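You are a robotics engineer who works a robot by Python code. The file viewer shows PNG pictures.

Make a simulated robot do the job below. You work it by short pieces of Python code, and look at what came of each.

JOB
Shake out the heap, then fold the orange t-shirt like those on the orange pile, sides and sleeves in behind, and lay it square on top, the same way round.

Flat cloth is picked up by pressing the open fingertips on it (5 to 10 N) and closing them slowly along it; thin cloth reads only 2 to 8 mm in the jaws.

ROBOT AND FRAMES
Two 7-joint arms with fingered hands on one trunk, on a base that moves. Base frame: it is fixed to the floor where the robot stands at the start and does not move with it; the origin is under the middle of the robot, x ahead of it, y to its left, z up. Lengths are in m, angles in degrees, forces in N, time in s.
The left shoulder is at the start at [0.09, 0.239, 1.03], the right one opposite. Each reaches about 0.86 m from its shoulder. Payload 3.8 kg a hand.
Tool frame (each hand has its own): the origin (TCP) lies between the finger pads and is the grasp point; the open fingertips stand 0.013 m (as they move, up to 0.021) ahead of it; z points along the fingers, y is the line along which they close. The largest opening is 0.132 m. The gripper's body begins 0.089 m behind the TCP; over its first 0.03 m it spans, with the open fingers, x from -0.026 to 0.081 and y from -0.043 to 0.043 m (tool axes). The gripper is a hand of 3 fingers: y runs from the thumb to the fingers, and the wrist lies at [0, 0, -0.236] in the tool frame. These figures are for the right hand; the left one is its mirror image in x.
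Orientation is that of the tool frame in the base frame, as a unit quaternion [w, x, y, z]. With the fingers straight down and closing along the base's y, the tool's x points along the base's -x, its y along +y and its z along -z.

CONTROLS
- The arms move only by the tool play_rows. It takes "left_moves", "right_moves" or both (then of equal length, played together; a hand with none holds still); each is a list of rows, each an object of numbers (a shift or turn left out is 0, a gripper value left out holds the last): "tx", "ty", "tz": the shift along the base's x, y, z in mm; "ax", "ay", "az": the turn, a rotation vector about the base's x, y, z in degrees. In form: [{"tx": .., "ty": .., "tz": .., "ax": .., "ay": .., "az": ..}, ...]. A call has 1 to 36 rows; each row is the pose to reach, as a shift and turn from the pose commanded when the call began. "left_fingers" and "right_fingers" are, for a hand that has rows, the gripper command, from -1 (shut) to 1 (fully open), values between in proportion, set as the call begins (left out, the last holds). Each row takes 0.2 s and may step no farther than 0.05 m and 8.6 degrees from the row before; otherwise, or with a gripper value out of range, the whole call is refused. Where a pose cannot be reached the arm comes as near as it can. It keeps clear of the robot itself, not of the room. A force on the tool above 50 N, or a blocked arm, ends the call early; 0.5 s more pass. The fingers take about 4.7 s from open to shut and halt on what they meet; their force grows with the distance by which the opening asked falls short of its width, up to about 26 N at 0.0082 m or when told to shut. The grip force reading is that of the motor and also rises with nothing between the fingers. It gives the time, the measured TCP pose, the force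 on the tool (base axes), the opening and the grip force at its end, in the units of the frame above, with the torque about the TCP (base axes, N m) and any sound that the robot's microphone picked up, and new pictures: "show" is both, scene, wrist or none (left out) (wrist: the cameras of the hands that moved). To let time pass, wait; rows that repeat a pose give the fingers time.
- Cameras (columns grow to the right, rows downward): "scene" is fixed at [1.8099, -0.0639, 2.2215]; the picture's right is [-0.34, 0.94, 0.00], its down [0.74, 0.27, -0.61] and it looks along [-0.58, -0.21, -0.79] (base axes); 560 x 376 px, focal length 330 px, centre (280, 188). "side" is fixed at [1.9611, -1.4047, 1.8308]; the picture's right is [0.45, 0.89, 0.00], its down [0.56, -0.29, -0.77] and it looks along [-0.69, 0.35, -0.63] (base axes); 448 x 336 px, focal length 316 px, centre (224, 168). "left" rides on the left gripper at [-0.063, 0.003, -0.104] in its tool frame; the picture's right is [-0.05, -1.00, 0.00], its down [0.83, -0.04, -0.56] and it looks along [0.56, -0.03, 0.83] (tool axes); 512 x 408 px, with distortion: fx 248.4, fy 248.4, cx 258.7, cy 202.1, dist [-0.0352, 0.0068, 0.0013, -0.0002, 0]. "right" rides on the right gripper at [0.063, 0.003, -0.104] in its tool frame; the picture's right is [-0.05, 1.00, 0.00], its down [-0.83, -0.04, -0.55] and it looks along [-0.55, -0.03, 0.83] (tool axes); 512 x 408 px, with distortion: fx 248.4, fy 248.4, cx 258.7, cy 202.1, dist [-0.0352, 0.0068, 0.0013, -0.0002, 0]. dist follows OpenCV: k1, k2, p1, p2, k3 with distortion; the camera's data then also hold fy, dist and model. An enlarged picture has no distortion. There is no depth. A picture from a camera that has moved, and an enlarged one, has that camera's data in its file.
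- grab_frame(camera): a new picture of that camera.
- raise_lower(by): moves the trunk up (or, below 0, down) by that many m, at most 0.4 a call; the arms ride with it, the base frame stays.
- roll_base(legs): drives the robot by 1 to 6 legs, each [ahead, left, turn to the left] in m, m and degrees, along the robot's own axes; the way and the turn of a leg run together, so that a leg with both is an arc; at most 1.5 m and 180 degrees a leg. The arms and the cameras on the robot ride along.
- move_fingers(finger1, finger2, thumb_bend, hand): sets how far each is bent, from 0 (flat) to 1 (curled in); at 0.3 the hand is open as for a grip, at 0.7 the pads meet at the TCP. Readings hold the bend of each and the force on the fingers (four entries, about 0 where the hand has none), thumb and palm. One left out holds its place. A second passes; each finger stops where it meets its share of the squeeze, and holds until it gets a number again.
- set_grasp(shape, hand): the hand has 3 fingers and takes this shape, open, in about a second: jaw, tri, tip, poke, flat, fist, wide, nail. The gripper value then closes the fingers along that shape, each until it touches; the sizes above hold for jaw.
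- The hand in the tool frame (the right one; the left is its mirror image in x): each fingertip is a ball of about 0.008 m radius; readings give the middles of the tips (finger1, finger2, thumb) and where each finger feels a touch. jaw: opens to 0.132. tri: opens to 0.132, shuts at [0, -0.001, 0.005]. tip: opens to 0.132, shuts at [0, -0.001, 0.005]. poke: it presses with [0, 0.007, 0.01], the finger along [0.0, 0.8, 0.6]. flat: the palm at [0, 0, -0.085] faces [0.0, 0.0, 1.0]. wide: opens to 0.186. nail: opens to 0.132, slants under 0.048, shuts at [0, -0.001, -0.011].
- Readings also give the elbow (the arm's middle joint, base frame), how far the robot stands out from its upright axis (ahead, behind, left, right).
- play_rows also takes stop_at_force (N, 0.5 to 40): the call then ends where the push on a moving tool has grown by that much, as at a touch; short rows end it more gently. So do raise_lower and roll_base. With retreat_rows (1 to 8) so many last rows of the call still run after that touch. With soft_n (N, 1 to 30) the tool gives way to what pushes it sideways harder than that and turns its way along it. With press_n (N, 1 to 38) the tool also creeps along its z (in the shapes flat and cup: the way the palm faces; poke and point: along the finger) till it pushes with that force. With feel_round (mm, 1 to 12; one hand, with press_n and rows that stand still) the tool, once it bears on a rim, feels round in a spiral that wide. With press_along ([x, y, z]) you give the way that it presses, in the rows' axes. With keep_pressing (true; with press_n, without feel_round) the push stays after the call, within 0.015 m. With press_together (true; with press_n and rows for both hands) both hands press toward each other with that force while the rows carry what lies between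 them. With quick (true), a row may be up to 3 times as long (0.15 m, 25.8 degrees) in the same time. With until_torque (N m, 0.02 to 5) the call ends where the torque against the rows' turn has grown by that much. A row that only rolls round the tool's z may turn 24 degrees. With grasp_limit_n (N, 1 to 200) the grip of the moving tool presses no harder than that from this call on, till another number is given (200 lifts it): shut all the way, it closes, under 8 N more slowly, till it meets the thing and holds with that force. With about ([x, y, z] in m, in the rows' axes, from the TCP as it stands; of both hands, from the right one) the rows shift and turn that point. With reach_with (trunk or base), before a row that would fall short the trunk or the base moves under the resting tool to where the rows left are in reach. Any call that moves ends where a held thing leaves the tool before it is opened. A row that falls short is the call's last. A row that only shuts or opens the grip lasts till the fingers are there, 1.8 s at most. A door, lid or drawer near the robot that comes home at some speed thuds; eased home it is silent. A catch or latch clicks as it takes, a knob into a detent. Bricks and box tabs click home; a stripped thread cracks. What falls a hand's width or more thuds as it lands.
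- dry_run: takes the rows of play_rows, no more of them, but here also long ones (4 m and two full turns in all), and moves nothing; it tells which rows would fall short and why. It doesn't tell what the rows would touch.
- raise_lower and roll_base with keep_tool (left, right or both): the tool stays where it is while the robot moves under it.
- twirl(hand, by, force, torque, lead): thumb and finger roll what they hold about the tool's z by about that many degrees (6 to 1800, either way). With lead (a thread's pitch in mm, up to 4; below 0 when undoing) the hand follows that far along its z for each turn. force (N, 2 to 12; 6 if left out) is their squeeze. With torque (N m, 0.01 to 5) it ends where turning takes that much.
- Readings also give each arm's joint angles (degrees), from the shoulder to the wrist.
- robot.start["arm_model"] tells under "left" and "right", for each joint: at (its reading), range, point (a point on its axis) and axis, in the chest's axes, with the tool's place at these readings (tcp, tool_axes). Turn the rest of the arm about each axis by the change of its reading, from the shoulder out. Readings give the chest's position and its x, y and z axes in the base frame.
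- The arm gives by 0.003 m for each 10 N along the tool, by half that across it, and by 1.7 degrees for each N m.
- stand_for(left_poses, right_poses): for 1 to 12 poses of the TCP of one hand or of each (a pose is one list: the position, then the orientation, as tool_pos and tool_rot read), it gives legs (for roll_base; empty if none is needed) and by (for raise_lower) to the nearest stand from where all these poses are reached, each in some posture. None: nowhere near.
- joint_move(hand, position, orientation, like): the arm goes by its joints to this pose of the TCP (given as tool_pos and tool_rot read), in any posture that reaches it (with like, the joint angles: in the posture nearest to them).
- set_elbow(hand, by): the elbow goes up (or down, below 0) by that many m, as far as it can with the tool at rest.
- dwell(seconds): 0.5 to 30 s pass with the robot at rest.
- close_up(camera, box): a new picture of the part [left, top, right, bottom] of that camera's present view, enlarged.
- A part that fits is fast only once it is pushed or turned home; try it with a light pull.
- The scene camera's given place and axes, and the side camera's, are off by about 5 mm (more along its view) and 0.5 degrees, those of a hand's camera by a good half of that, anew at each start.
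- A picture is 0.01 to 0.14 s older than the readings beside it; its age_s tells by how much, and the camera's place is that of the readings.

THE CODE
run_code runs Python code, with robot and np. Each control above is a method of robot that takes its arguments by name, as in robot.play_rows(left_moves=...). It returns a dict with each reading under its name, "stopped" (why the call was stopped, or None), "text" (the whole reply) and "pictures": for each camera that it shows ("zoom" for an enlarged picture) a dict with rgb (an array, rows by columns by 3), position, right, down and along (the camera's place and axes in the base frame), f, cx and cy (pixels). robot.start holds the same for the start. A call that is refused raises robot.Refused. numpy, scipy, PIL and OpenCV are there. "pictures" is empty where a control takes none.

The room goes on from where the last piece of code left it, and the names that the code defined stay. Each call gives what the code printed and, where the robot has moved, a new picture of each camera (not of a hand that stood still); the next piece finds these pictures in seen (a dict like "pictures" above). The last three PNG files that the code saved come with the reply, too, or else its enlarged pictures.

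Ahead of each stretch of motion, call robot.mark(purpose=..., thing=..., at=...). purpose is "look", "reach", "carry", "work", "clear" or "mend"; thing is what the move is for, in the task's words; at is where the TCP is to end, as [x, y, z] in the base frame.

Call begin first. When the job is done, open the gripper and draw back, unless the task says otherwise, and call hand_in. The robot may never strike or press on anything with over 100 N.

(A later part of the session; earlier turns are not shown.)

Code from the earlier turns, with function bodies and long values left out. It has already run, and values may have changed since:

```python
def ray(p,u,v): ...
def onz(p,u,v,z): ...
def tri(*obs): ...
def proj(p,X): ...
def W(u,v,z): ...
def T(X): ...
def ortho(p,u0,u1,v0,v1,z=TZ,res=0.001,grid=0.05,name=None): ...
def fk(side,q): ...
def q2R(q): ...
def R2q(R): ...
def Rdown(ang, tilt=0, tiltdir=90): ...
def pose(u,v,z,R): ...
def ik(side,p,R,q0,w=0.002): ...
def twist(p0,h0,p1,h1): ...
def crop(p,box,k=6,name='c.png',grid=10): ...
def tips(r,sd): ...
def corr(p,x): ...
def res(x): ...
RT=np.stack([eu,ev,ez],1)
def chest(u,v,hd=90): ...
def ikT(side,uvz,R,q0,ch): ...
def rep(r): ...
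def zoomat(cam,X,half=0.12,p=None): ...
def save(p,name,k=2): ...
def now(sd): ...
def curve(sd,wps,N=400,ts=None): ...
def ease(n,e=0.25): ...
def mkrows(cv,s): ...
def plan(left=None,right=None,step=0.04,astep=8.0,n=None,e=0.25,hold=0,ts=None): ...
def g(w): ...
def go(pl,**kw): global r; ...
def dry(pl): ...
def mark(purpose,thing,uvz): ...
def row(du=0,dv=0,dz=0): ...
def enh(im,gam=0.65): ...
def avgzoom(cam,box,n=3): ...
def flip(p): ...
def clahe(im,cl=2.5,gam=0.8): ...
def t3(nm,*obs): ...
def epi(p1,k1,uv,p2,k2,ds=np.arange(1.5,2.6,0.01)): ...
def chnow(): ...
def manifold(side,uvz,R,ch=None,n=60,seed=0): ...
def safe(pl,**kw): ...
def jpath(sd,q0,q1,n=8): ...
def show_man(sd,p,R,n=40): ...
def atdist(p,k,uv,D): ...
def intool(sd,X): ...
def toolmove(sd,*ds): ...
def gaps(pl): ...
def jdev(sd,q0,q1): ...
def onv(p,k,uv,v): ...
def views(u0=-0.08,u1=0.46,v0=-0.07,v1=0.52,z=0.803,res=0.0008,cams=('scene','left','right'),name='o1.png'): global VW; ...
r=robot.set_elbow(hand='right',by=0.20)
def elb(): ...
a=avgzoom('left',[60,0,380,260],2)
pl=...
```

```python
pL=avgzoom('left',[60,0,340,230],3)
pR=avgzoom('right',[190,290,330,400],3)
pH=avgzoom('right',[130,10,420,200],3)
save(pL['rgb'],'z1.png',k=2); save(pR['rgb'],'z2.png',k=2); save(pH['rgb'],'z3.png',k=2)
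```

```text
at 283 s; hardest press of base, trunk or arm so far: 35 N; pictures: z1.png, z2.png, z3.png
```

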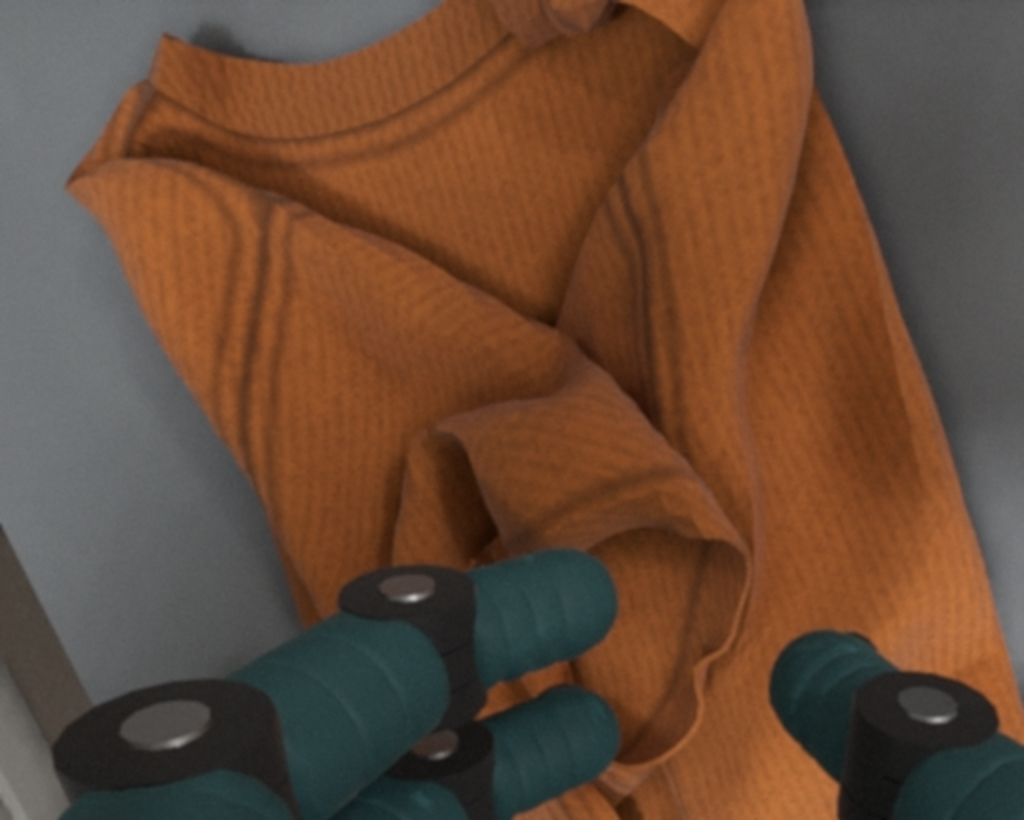

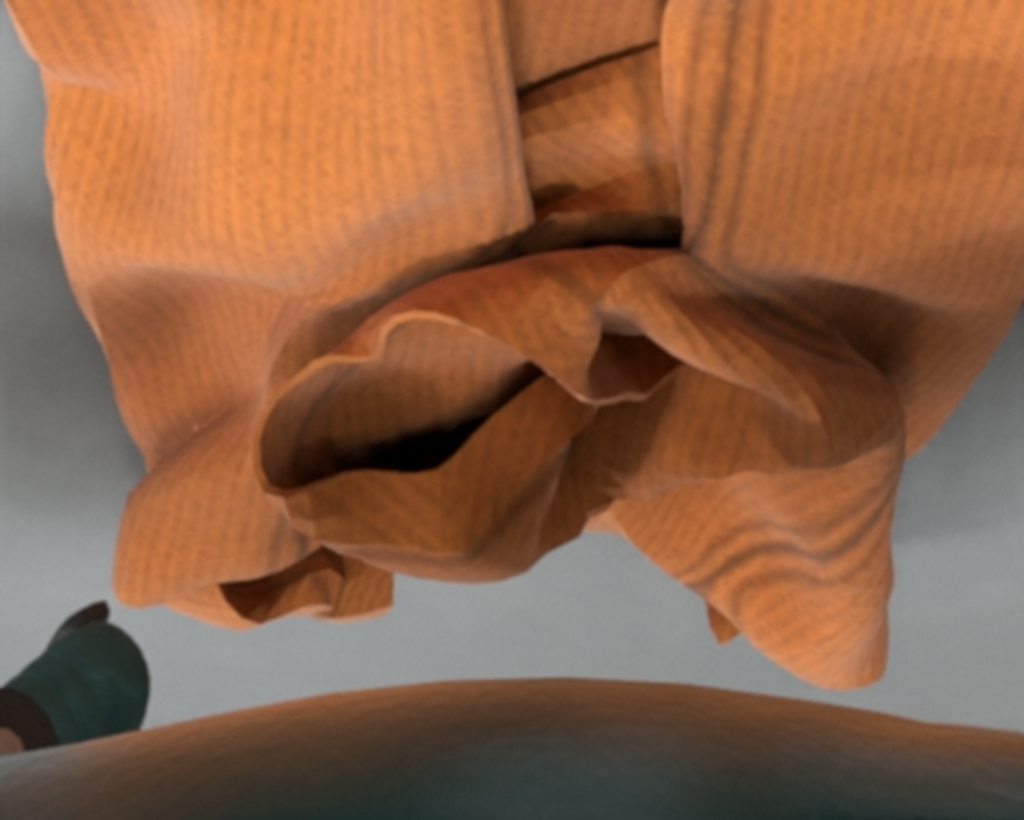

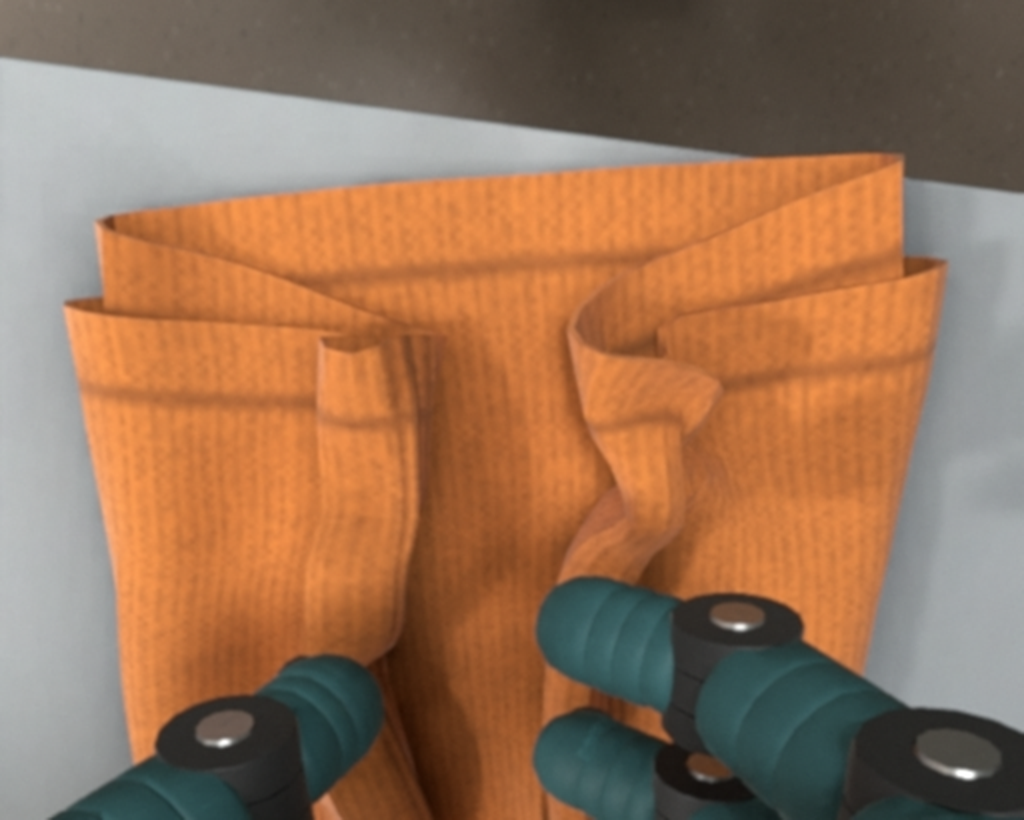

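```python
t3('Lshoulder',(pL,2,(67,187)),(pR,2,(870,685)))
t3('A',(pL,2,(165,36)),(pR,2,(722,642)))
t3('kink',(pL,2,(700,668)),(pR,2,(378,352)))
t3('rimfar',(pL,2,(745,550)),(pR,2,(272,490)))
t3('rim3',(pL,2,(650,528)),(pR,2,(430,470)))
t3('ear',(pL,2,(435,430)),(pR,2,(820,420)))
t3('ear2',(pL,2,(435,430)),(pR,2,(820,468)))
t3('top',(pL,2,(560,335)),(pR,2,(490,580)))
for px in [(65,303),(98,220),(903,156),(947,262),(500,178),(120,600),(870,650)]:
    print('hem',px,np.round(T(onz(pH,px[0]/2,px[1]/2,0.803)),3))
for px in [(0,58),(720,155),(1020,192)]:
    print('edge',px,np.round(T(onz(pH,px[0]/2,px[1]/2,0.797)),3))
full=robot.grab_frame(camera='left')['pictures']['left']
for px in [(75,47),(110,110),(140,170),(180,265),(215,330),(250,395),(287,25),(320,105),(345,210),(340,300),(333,390)]:
    print('side',px,np.round(T(onz(full,px[0],px[1],0.806)),3))
```

```text
Lshoulder [0.1211 0.4453 0.8325] [0.0036 0.0036]
A [0.1469 0.4701 0.8158] [0.0032 0.0032]
kink [0.2372 0.3118 0.8355] [0.0019 0.0019]
rimfar [0.2546 0.3362 0.8457] [0.0004 0.0004]
rim3 [0.2299 0.344  0.8365] [0.003 0.003]
ear [0.1542 0.3795 0.8019] [0.0107 0.0107]
ear2 [0.1575 0.3786 0.8104] [0.0127 0.0127]
top [0.2176 0.3854 0.8346] [0.0065 0.0065]
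hem (65, 303) [0.326 0.042 0.803]
hem (98, 220) [0.318 0.027 0.803]
hem (903, 156) [0.173 0.    0.803]
hem (947, 262) [0.158 0.015 0.803]
hem (500, 178) [0.245 0.012 0.803]
hem (120, 600) [0.322 0.104 0.803]
hem (870, 650) [0.14  0.097 0.803]
edge (0, 58) [0.335 0.005 0.797]
edge (720, 155) [0.204 0.004 0.797]
edge (1020, 192) [0.146 0.002 0.797]
side (75, 47) [0.091 0.463 0.806]
side (110, 110) [0.102 0.403 0.806]
side (140, 170) [0.109 0.341 0.806]
side (180, 265) [0.111 0.227 0.806]
side (215, 330) [0.123 0.13  0.806]
side (250, 395) [0.137 0.012 0.806]
side (287, 25) [0.28  0.413 0.806]
side (320, 105) [0.292 0.356 0.806]
side (345, 210) [0.298 0.271 0.806]
side (340, 300) [0.28  0.178 0.806]
side (333, 390) [0.254 0.044 0.806]
at 283 s; hardest press of base, trunk or arm so far: 35 N; pictures: none, as the robot has not moved
```

```python
def wd(sd,uvz,R):
    ch=T(np.array(r['chest position'])); sh=ch+np.array([0.239 if sd=='right' else -0.239,0,0])
    w=np.array(uvz)-0.236*(RT.T@R)[:,2]
    return round(float(np.linalg.norm(w-sh)),3)
print(wd('left',(0.162,0.032,0.82),Rdown(277,15,277)),wd('right',(0.315,0.058,0.82),Rdown(277,15,277)),wd('left',(0.125,0,0.82),Rdown(270,15,270)),wd('right',(0.28,0,0.82),Rdown(270,15,270)))
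pl=plan(left=[((0.185,0.24,0.905),Rdown(195,8,130)),((0.150,0.12,0.890),Rdown(245,5,277)),((0.162,0.034,0.835),Rdown(277,15,277))],
        right=[((0.285,0.085,0.890),Rdown(220,6,277)),((0.312,0.075,0.872),Rdown(255,12,277)),((0.315,0.060,0.835),Rdown(277,15,277))],step=0.035,astep=8)
print(len(pl['left_moves']),gaps(pl))
dry(pl)
```

```text
0.375 0.36 0.333 0.319
19 [0.244 0.234 0.222 0.208 0.196 0.187 0.179 0.173 0.171 0.17  0.17  0.17
 0.168 0.165 0.162 0.16  0.157 0.156 0.155]
rows 19 every row is in reach
left fingertips at the last pose, as now bent (base frame): [[0.624, 0.164, 0.835], [0.645, 0.175, 0.835], [0.617, 0.203, 0.825]]
right fingertips at the last pose, as now bent (base frame): [[0.78, 0.253, 0.835], [0.758, 0.242, 0.835], [0.751, 0.282, 0.826]]
at 283 s; hardest press of base, trunk or arm so far: 35 N; pictures: scene, side
```

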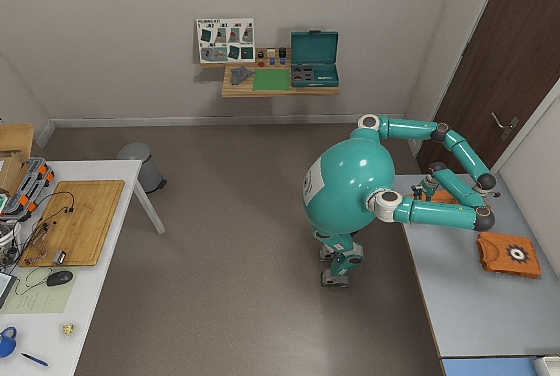

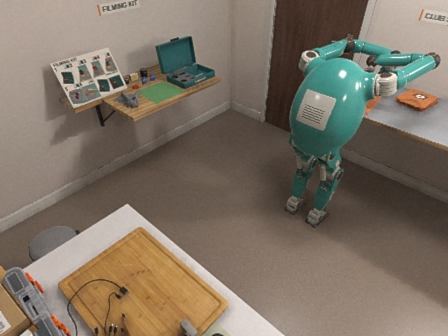

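```python
mark('reach','hem end of the orange t-shirt',(0.162,0.034,0.82))
pl=plan(left=[((0.185,0.24,0.905),Rdown(195,8,130)),((0.150,0.12,0.890),Rdown(245,10,277)),((0.162,0.036,0.836),Rdown(277,22,277))],
        right=[((0.285,0.085,0.890),Rdown(220,9,277)),((0.312,0.075,0.872),Rdown(255,17,277)),((0.315,0.062,0.836),Rdown(277,22,277))],step=0.035,astep=8)
safe(pl); elb()
print(np.round([T(x) for x in tips(r,'left')],4)); print(np.round([T(x) for x in tips(r,'right')],4))
views(0.05,0.42,-0.08,0.30,0.803,0.0008)
```

```text
t 286.8 stopped None {"left joints allow a turn about the tool's z of": [270.0, -140.0], "right joints allow a turn about the tool's z of": [310.0, -70.0], 'hardest press of base, trunk or arm so far': '35 N', 'stops so far': 1}
left [0.1621 0.0361 0.8354] z [ 0.04 -0.37 -0.93] y [ 0.11 -0.92  0.38] F [0.8 0.2 0.2] open 0.022 grip 0.0 q [111.  46. -87. 121. -71.  72. 100.]
right [0.3153 0.062  0.8355] z [ 0.05 -0.37 -0.93] y [ 0.11 -0.92  0.37] F [ 0.7 -0.2 -0.4] open 0.0241 grip 0.1 q [ 103.   60.  -82.  124.  107.  -84. -103.]
base [ 0.1904 -0.2497] 89.9 chest z 1.1
elbows L [-0.138  0.14   1.124] R [0.594 0.104 1.112]
[[0.1531 0.0152 0.8372]
 [0.1764 0.0182 0.8377]
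 [0.1597 0.0528 0.8243]]
[[0.3301 0.0439 0.8379]
 [0.3053 0.0418 0.8381]
 [0.3131 0.08   0.8236]]
at 287 s; hardest press of base, trunk or arm so far: 35 N; pictures: scene, right, left, side, o1.png
```

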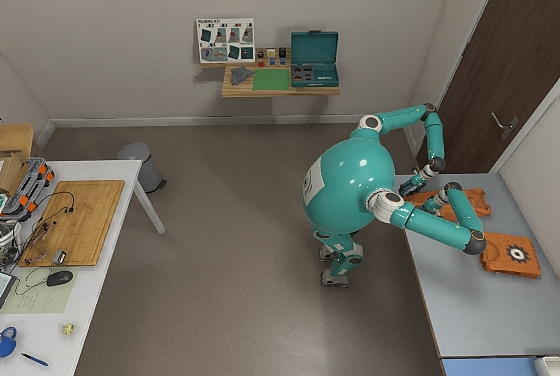

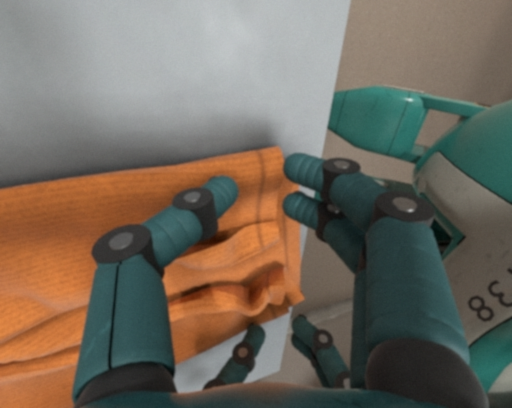

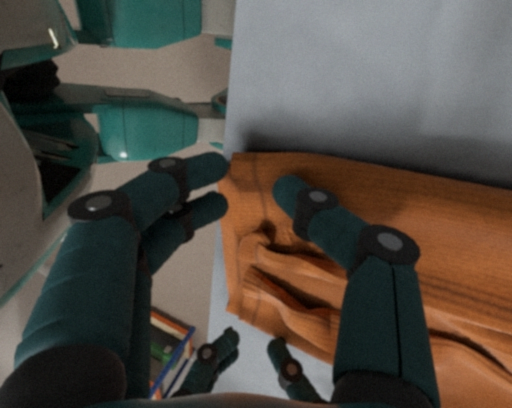

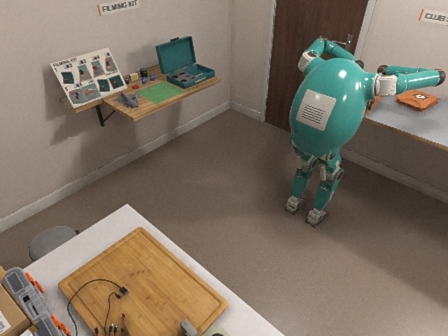

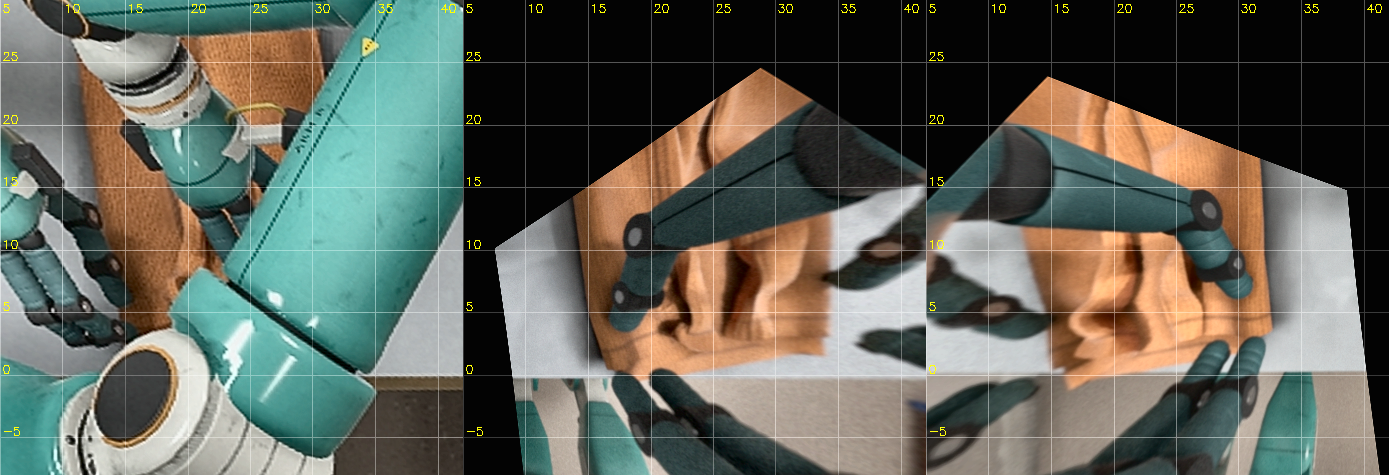

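```python
pl=plan(left=[((0.165,0.035,0.822),None)],right=[((0.312,0.060,0.822),None)],n=3)
safe(pl)
go(dict(left_moves=[{}]*5,right_moves=[{}]*5),press_n=4,press_along=[0,0,-1])
zl=now('left')[0][2]; zr=now('right')[0][2]; print(now('left')[0],now('right')[0])
mark('work','draw the hem of the orange t-shirt over the table edge',(0.131,0.0,0.82))
pl=plan(left=[((0.131,0.000,zl),Rdown(270,22,270))],right=[((0.280,0.000,zr),Rdown(270,22,270))],n=10)
print(pl['left_moves'][-1],pl['right_moves'][-1])
dry(pl)
```

```text
t 287.8 stopped None {"left joints allow a turn about the tool's z of": [270.0, -140.0], "right joints allow a turn about the tool's z of": [310.0, -70.0], 'hardest press of base, trunk or arm so far': '35 N', 'stops so far': 1}
left [0.1645 0.0354 0.8226] z [ 0.04 -0.37 -0.93] y [ 0.11 -0.92  0.38] F [0.1 0.6 2.5] open 0.0223 grip 0.1 q [110.  45. -88. 120. -73.  71. 100.]
right [0.3122 0.0602 0.8222] z [ 0.05 -0.37 -0.93] y [ 0.12 -0.92  0.37] F [-0.1  0.4  1.8] open 0.0241 grip 0.1 q [ 102.   58.  -83.  123.  105.  -83. -103.]
base [ 0.1904 -0.2497] 89.9 chest z 1.1001
t 289.1 stopped None {"left joints allow a turn about the tool's z of": [270.0, -140.0], "right joints allow a turn about the tool's z of": [310.0, -70.0], 'hardest press of base, trunk or arm so far': '35 N', 'stops so far': 1}
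left [0.1645 0.0349 0.8227] z [ 0.04 -0.37 -0.93] y [ 0.11 -0.92  0.37] F [0.4 1.1 4.5] open 0.022 grip 0.1 q [110.  45. -88. 120. -73.  71. 100.]
right [0.3121 0.0607 0.8214] z [ 0.05 -0.36 -0.93] y [ 0.12 -0.92  0.37] F [ 0.3 -0.   3.4] open 0.023 grip 0.2 q [ 102.   58.  -83.  123.  105.  -83. -103.]
base [ 0.1904 -0.2497] 89.9 chest z 1.1
[0.1645 0.0349 0.8227] [0.3121 0.0607 0.8214]
{'tx': -19.106605918843766, 'ty': -44.44586616954585, 'tz': 0.0, 'ax': -0.030464276752935494, 'ay': -0.1087127025902907, 'az': -6.622348622397039} {'tx': -8.71890506918213, 'ty': -68.16093215531505, 'tz': 0.0, 'ax': -0.5140501139925184, 'ay': 0.03545142289244253, 'az': -7.253044189806615}
rows 10 every row is in reach
left fingertips at the last pose, as now bent (base frame): [[0.604, 0.121, 0.824], [0.627, 0.13, 0.824], [0.603, 0.16, 0.81]]
right fingertips at the last pose, as now bent (base frame): [[0.766, 0.181, 0.823], [0.744, 0.173, 0.823], [0.742, 0.21, 0.81]]
at 289 s; hardest press of base, trunk or arm so far: 35 N; pictures: scene, right, left, side
```

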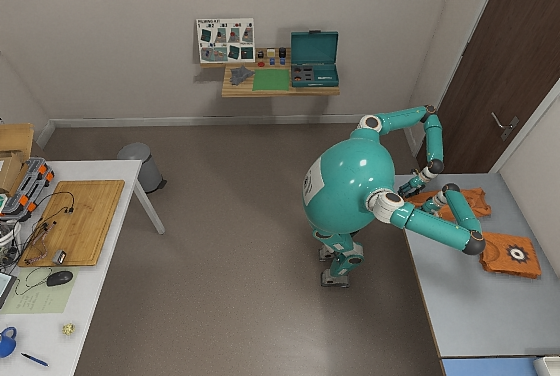

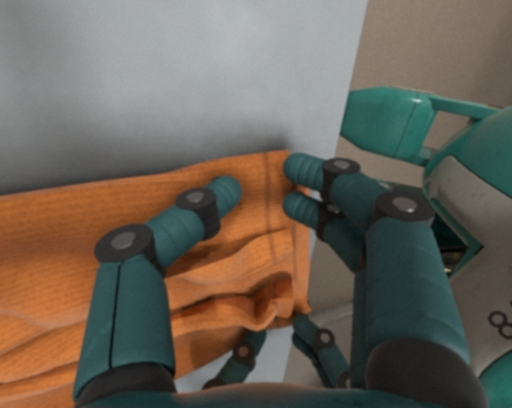

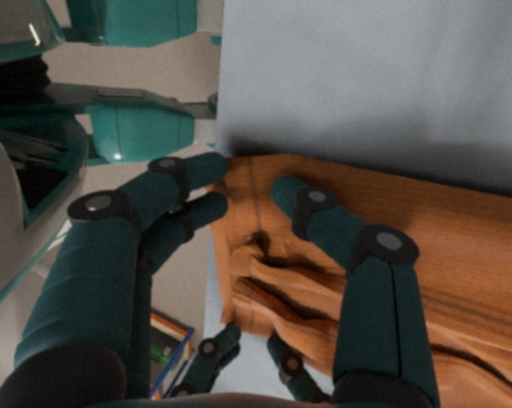

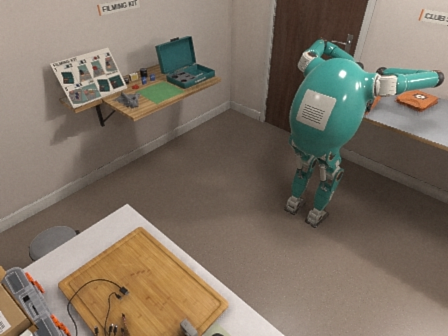

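```python
pl=plan(left=[((0.150,0.020,zl),Rdown(274,22,274))],right=[((0.298,0.035,zr),Rdown(274,22,274))],n=5)
safe(pl,press_n=3,press_along=[0,0,-1]); elb()
views(0.05,0.42,-0.08,0.30,0.803,0.0008)
```

```text
t 290.6 stopped None {"left joints allow a turn about the tool's z of": [270.0, -140.0], "right joints allow a turn about the tool's z of": [310.0, -80.0], 'hardest press of base, trunk or arm so far': '35 N', 'stops so far': 1}
left [0.151  0.0201 0.8236] z [ 0.03 -0.37 -0.93] y [ 0.07 -0.93  0.37] F [1.  1.3 3.9] open 0.022 grip 0.0 q [109.  47. -88. 124. -74.  71. 100.]
right [0.2985 0.0347 0.8231] z [ 0.03 -0.37 -0.93] y [ 0.07 -0.92  0.37] F [0.9 0.7 2.7] open 0.0234 grip 0.1 q [102.  57. -82. 127. 104. -81. -95.]
base [ 0.1904 -0.2497] 89.9 chest z 1.1
elbows L [-0.145  0.138  1.118] R [0.585 0.109 1.099]
at 291 s; hardest press of base, trunk or arm so far: 35 N; pictures: scene, right, left, side, o1.png
```

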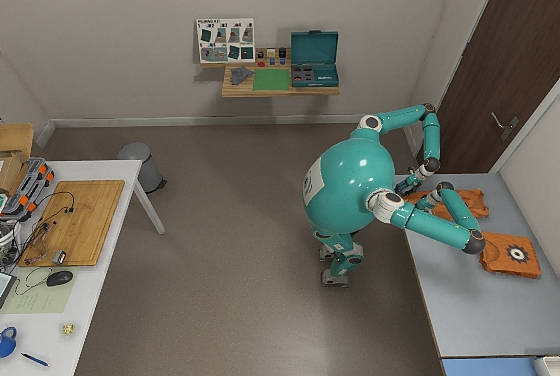

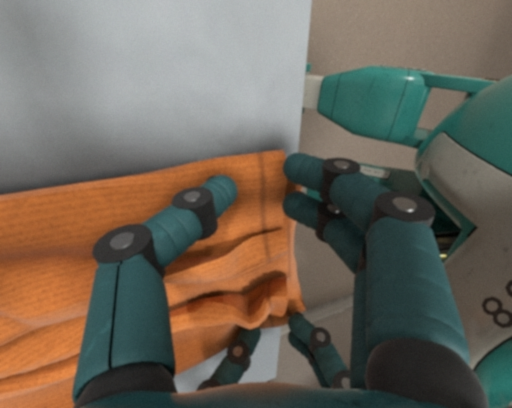

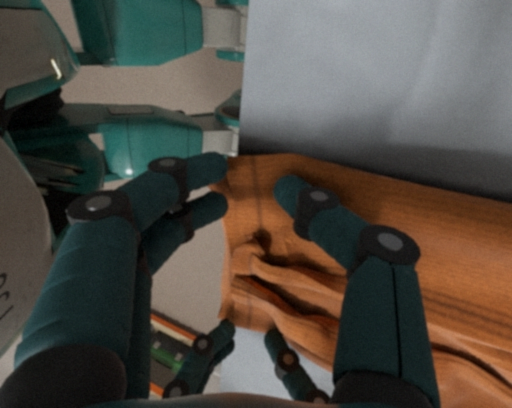

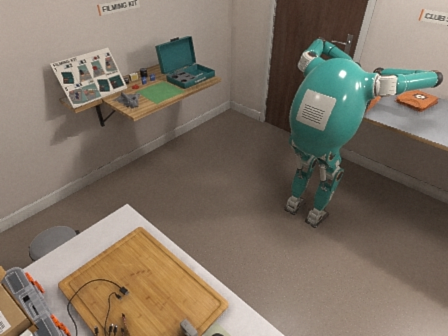

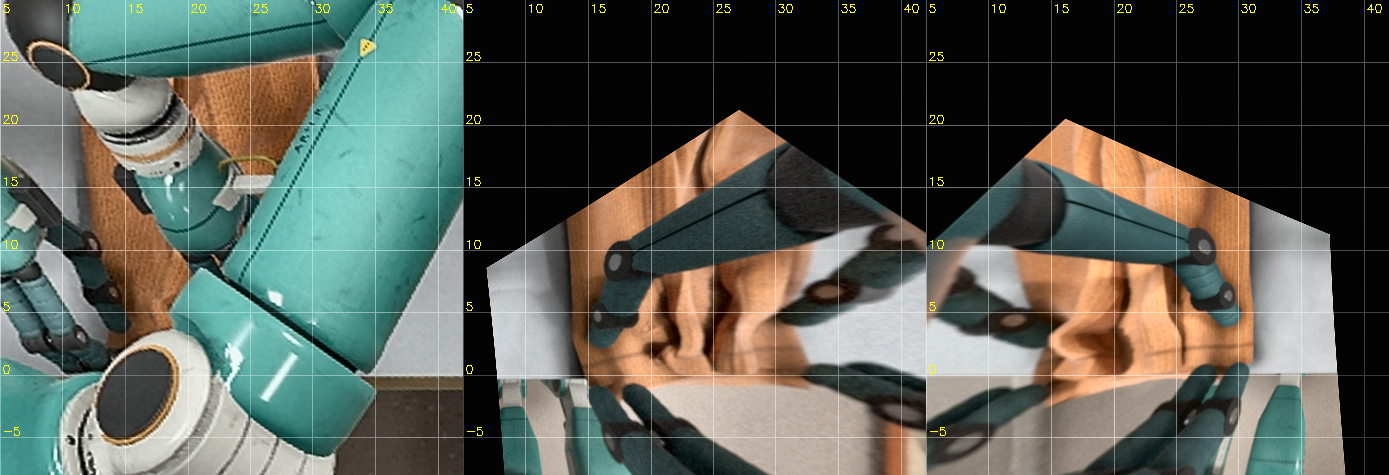

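```python
zl=now('left')[0][2]; zr=now('right')[0][2]
pl=plan(left=[((0.134,0.000,zl),Rdown(269,22,269))],right=[((0.282,-0.002,zr),Rdown(269,22,269))],n=7)
safe(pl,press_n=3,press_along=[0,0,-1]); elb()
views(0.03,0.42,-0.08,0.52,0.803,0.001)
```

```text
t 292.4 stopped None {"left joints allow a turn about the tool's z of": [270.0, -150.0], "right joints allow a turn about the tool's z of": [310.0, -90.0], 'hardest press of base, trunk or arm so far': '35 N', 'stops so far': 1}
left [0.1338 0.0002 0.8233] z [-0.01 -0.38 -0.93] y [-0.02 -0.93  0.38] F [0.8 1.  3. ] open 0.0223 grip 0.2 q [109.  48. -89. 129. -74.  72.  98.]
right [ 0.2813 -0.0022  0.8227] z [-0.01 -0.37 -0.93] y [-0.02 -0.93  0.37] F [0.7 0.7 2.6] open 0.0227 grip 0.1 q [101.  55. -82. 133. 102. -77. -82.]
base [ 0.1904 -0.2497] 89.9 chest z 1.1
elbows L [-0.15   0.137  1.118] R [0.578 0.113 1.092]
at 292 s; hardest press of base, trunk or arm so far: 35 N; pictures: scene, right, left, side, o1.png
```

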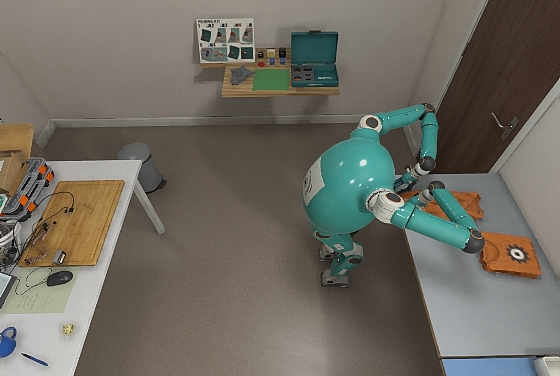

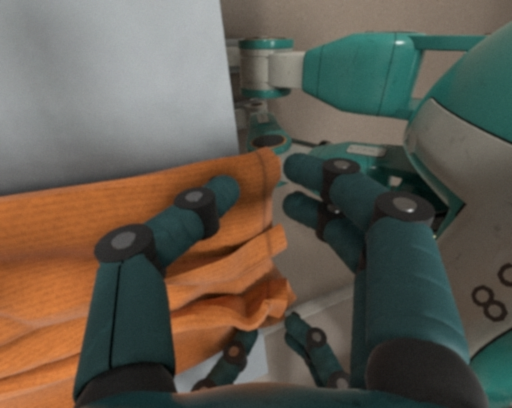

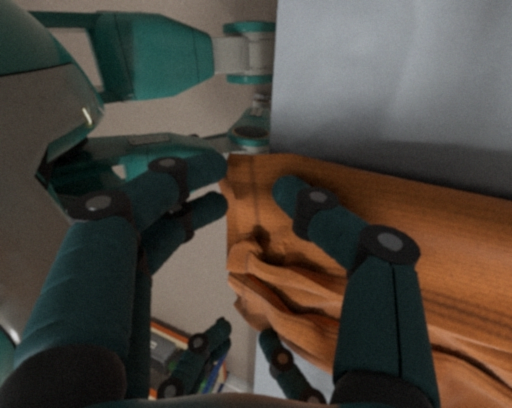

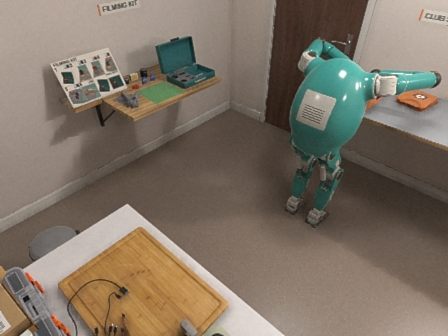

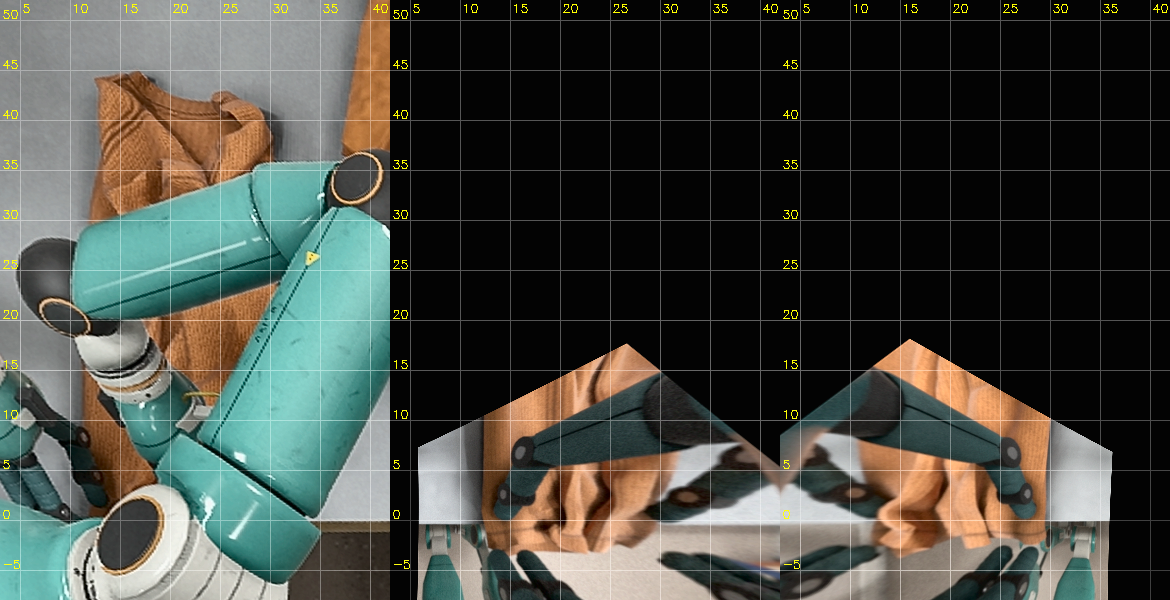

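```python
p=avgzoom('scene',[450,180,500,230],4); pS=p
save(ortho(p,0.08,0.36,0.28,0.50,0.815,0.0004,True),'o1.png',k=1)
for tl in (0,10,20):
    pl=plan(left=[((0.134,0.0,0.87),Rdown(269,18,269)),((0.145,0.22,0.92),Rdown(269,0,90)),((0.15,0.42,0.88),Rdown(269,tl,90)),((0.15,0.42,0.82),Rdown(269,tl,90))],
        right=[((0.282,0.0,0.87),Rdown(269,18,269)),((0.29,0.22,0.92),Rdown(269,0,90)),((0.29,0.40,0.88),Rdown(269,tl,90)),((0.29,0.40,0.82),Rdown(269,tl,90))],step=0.04)
    print(tl,len(pl['left_moves'])); dry(pl)
```

```text
0 22
rows 22 every row is in reach
left fingertips at the last pose, as now bent (base frame): [[0.473, 0.521, 0.814], [0.496, 0.529, 0.814], [0.471, 0.562, 0.815]]
right fingertips at the last pose, as now bent (base frame): [[0.634, 0.56, 0.814], [0.612, 0.552, 0.814], [0.61, 0.593, 0.815]]
10 22
rows 22 every row is in reach
left fingertips at the last pose, as now bent (base frame): [[0.473, 0.522, 0.811], [0.495, 0.53, 0.811], [0.471, 0.562, 0.819]]
right fingertips at the last pose, as now bent (base frame): [[0.634, 0.561, 0.811], [0.611, 0.553, 0.811], [0.61, 0.593, 0.819]]
20 22
rows 22 every row is in reach
left fingertips at the last pose, as now bent (base frame): [[0.472, 0.524, 0.808], [0.495, 0.532, 0.808], [0.471, 0.562, 0.822]]
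right fingertips at the last pose, as now bent (base frame): [[0.633, 0.563, 0.808], [0.611, 0.555, 0.808], [0.61, 0.593, 0.822]]
at 292 s; hardest press of base, trunk or arm so far: 35 N; pictures: scene, side, o1.png
```

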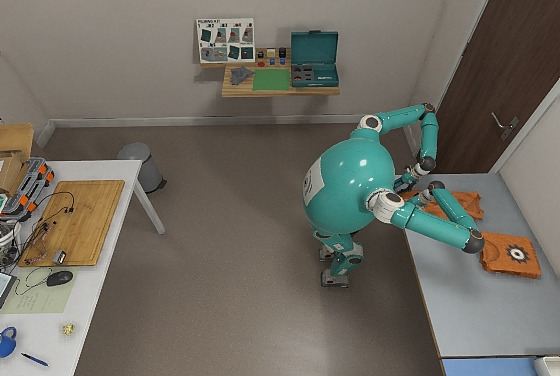

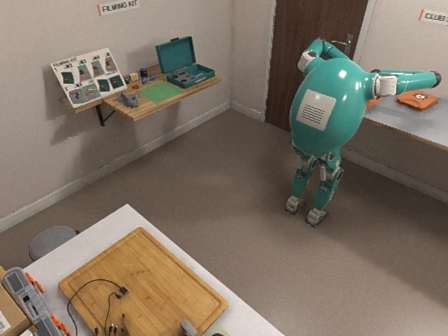

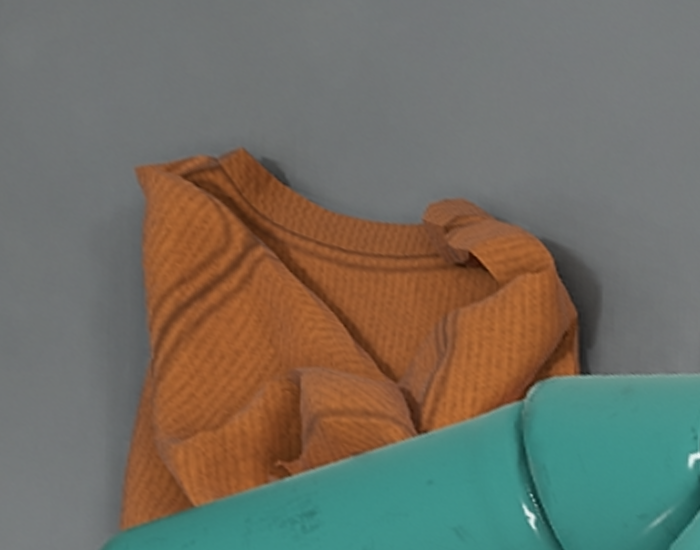

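```python
mark('reach','shoulders of the orange t-shirt',(0.155,0.42,0.82))
pl=plan(left=[((0.134,0.0,0.845),Rdown(269,21,269)),((0.137,0.06,0.895),Rdown(269,14,269)),((0.145,0.24,0.915),Rdown(269,4,269)),((0.152,0.405,0.892),Rdown(268,5,90))],
        right=[((0.282,-0.002,0.845),Rdown(269,21,269)),((0.285,0.06,0.895),Rdown(269,14,269)),((0.292,0.23,0.915),Rdown(269,4,269)),((0.300,0.385,0.892),Rdown(268,5,90))],step=0.04)
print(len(pl['left_moves']))
safe(pl,left_fingers=g(0.04),right_fingers=g(0.04)); elb()
pL=avgzoom('left',[110,90,400,330],3); pR=avgzoom('right',[110,90,400,330],3)
pS=avgzoom('scene',[450,180,500,230],4)
save(pL['rgb'],'z1.png',k=2); save(pR['rgb'],'z2.png',k=2); save(pS['rgb'],'z3.png',k=2)
```

```text
16
t 296.1 stopped None {"left joints allow a turn about the tool's z of": [210.0, -130.0], "right joints allow a turn about the tool's z of": [300.0, -40.0], 'hardest press of base, trunk or arm so far': '35 N', 'stops so far': 1}
left [0.1513 0.4038 0.8918] z [ 0.    0.08 -1.  ] y [-0.03 -1.   -0.08] F [0.3 0.2 0.3] open 0.0392 grip 0.0 q [118.  30. -85.  50. -82.  83.  43.]
right [0.3003 0.3848 0.8914] z [ 0.    0.08 -1.  ] y [-0.03 -1.   -0.08] F [-0.1 -0.2  0.2] open 0.0407 grip 0.0 q [ 112.   43.  -78.   66.   92.  -86. -130.]
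base [ 0.1904 -0.2497] 89.9 chest z 1.0993
elbows L [-0.039  0.152  1.139] R [0.5   0.143 1.132]
at 296 s; hardest press of base, trunk or arm so far: 35 N; pictures: scene, right, left, side, z1.png, z2.png, z3.png
```

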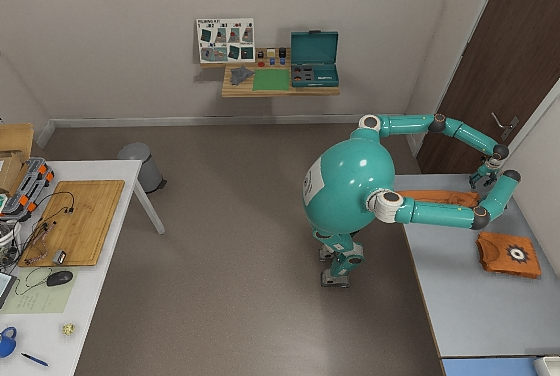

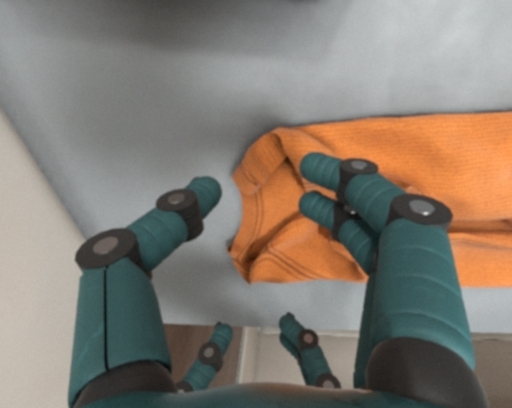

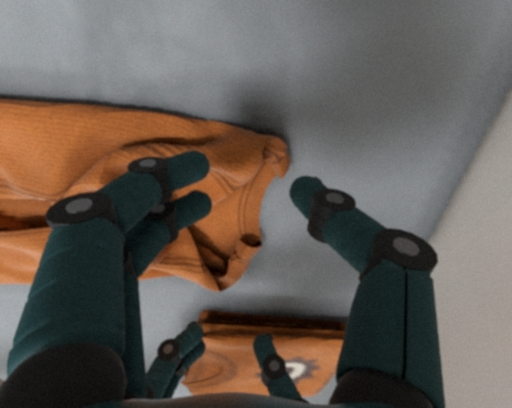

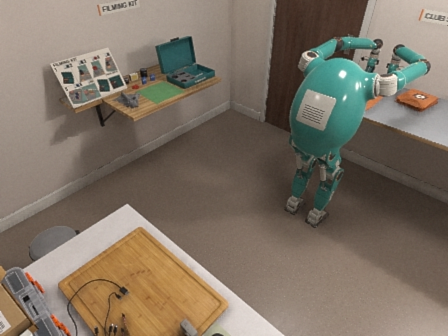

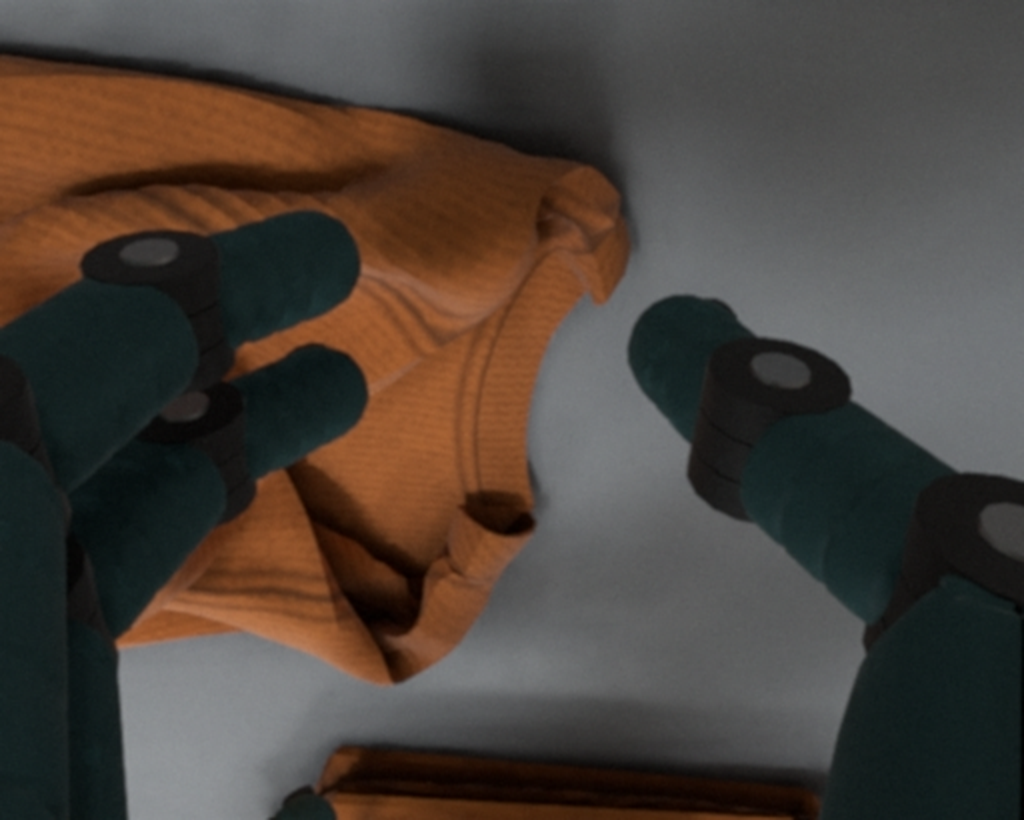

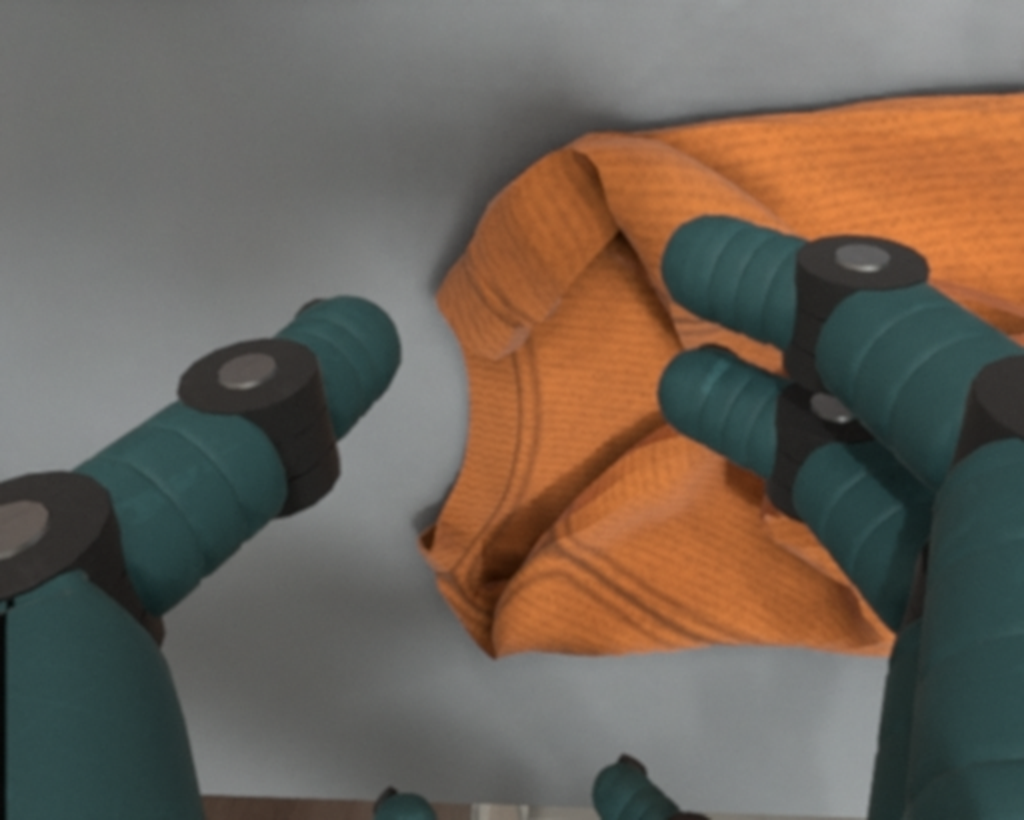

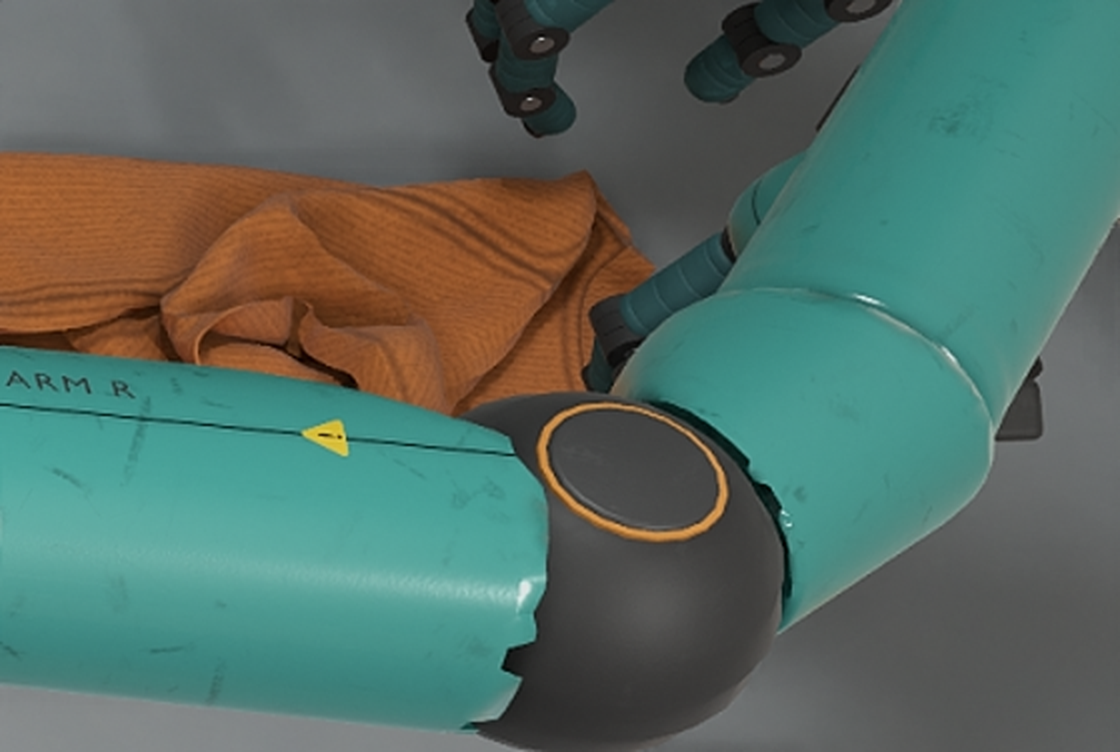

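```python
t3('Lcorner',(pL,2,(582,166)),(pR,2,(495,658)),(pS,2,(587,172)))
t3('Atip',(pL,2,(600,303)),(pR,2,(437,570)))
t3('Atip2',(pL,2,(600,303)),(pR,2,(420,540)))
t3('Broll in',(pL,2,(463,507)),(pR,2,(530,335)))
t3('Broll out',(pL,2,(535,520)),(pR,2,(437,298)))
t3('Rcorner',(pL,2,(392,684)),(pR,2,(575,148)))
t3('junction',(pL,2,(375,632)),(pR,2,(610,215)))
t3('junction2',(pL,2,(412,615)),(pR,2,(620,235)))
t3('neck low',(pL,2,(528,420)),(pR,2,(468,425)))
t3('Larmhole top',(pL,2,(440,345)),(pR,2,(555,530)),(pS,2,(545,283)))
o1=ortho(pL,0.10,0.36,0.30,0.48,0.812,0.0004,0.01); o2=ortho(pR,0.10,0.36,0.30,0.48,0.812,0.0004,0.01)
save(np.hstack([o1,o2]),'o1.png',k=1)
```

```text
Lcorner [0.1479 0.4176 0.8302] [0.0032 0.0063 0.0033]
Atip [0.1828 0.4273 0.8236] [0.001 0.001]
Atip2 [0.1876 0.4311 0.8156] [0.0011 0.0011]
Broll in [0.2563 0.3941 0.812 ] [0.0007 0.0007]
Broll out [0.2661 0.4168 0.8086] [0. 0.]
Rcorner [0.3102 0.3749 0.832 ] [0.0034 0.0034]
junction [0.2932 0.3696 0.8256] [0.0024 0.0024]
junction2 [0.2883 0.3742 0.8239] [0.0043 0.0043]
neck low [0.2267 0.4134 0.8103] [0. 0.]
Larmhole top [0.1938 0.3908 0.8235] [0.0007 0.0039 0.004 ]
at 296 s; hardest press of base, trunk or arm so far: 35 N; pictures: o1.png
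```

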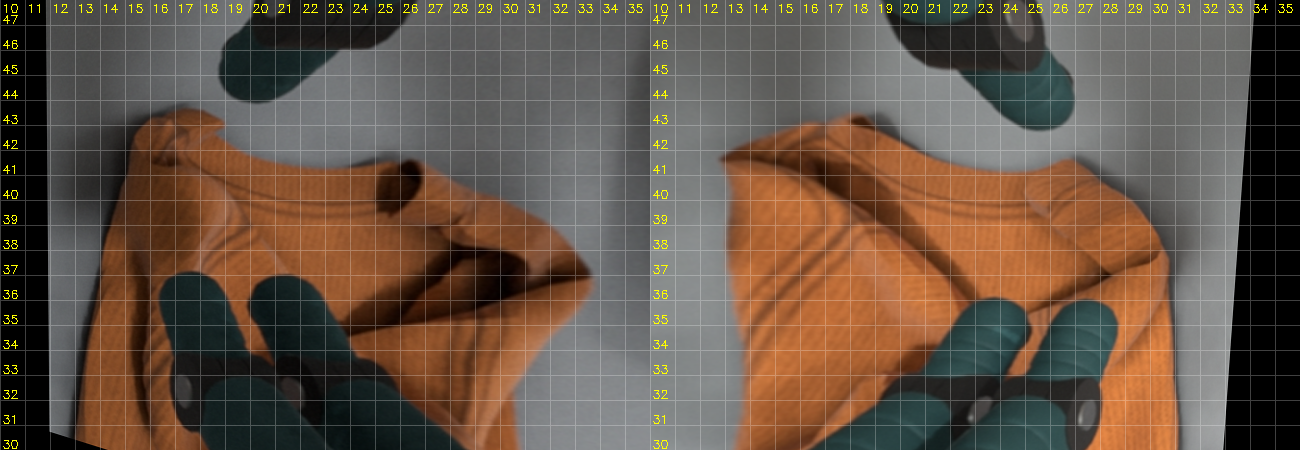

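```python
pl=plan(left=[((0.160,0.411,0.855),Rdown(275,2,90)),((0.161,0.412,0.828),Rdown(277,0,90))],
        right=[((0.283,0.397,0.855),Rdown(246,2,90)),((0.280,0.398,0.828),Rdown(243,0,90))],step=0.015,astep=6)
safe(pl,left_fingers=g(0.034),right_fingers=g(0.038)); elb()
pL=avgzoom('left',[140,90,380,290],2); pR=avgzoom('right',[140,90,380,290],2)
save(pL['rgb'],'z1.png',k=2); save(pR['rgb'],'z2.png',k=2)
```

```text
t 298.8 stopped None {"left joints allow a turn about the tool's z of": [210.0, -130.0], "right joints allow a turn about the tool's z of": [280.0, -50.0], 'hardest press of base, trunk or arm so far': '35 N', 'stops so far': 1}
left [0.1608 0.4124 0.8275] z [-0.  0. -1.] y [ 0.12 -0.99 -0.  ] F [0.8 0.  0.4] open 0.0353 grip 0.0 q [113.  16. -85.  25. -81.  84.  39.]
right [0.2794 0.3976 0.8278] z [-0.  0. -1.] y [-0.46 -0.89  0.  ] F [ 0.2  0.5 -0.2] open 0.0378 grip 0.0 q [ 109.   32.  -80.   49.   93.  -84. -113.]
base [ 0.1904 -0.2497] 89.9 chest z 1.0996
elbows L [0.028 0.145 1.092] R [0.448 0.151 1.095]
at 299 s; hardest press of base, trunk or arm so far: 35 N; pictures: scene, right, left, side, z1.png, z2.png
```

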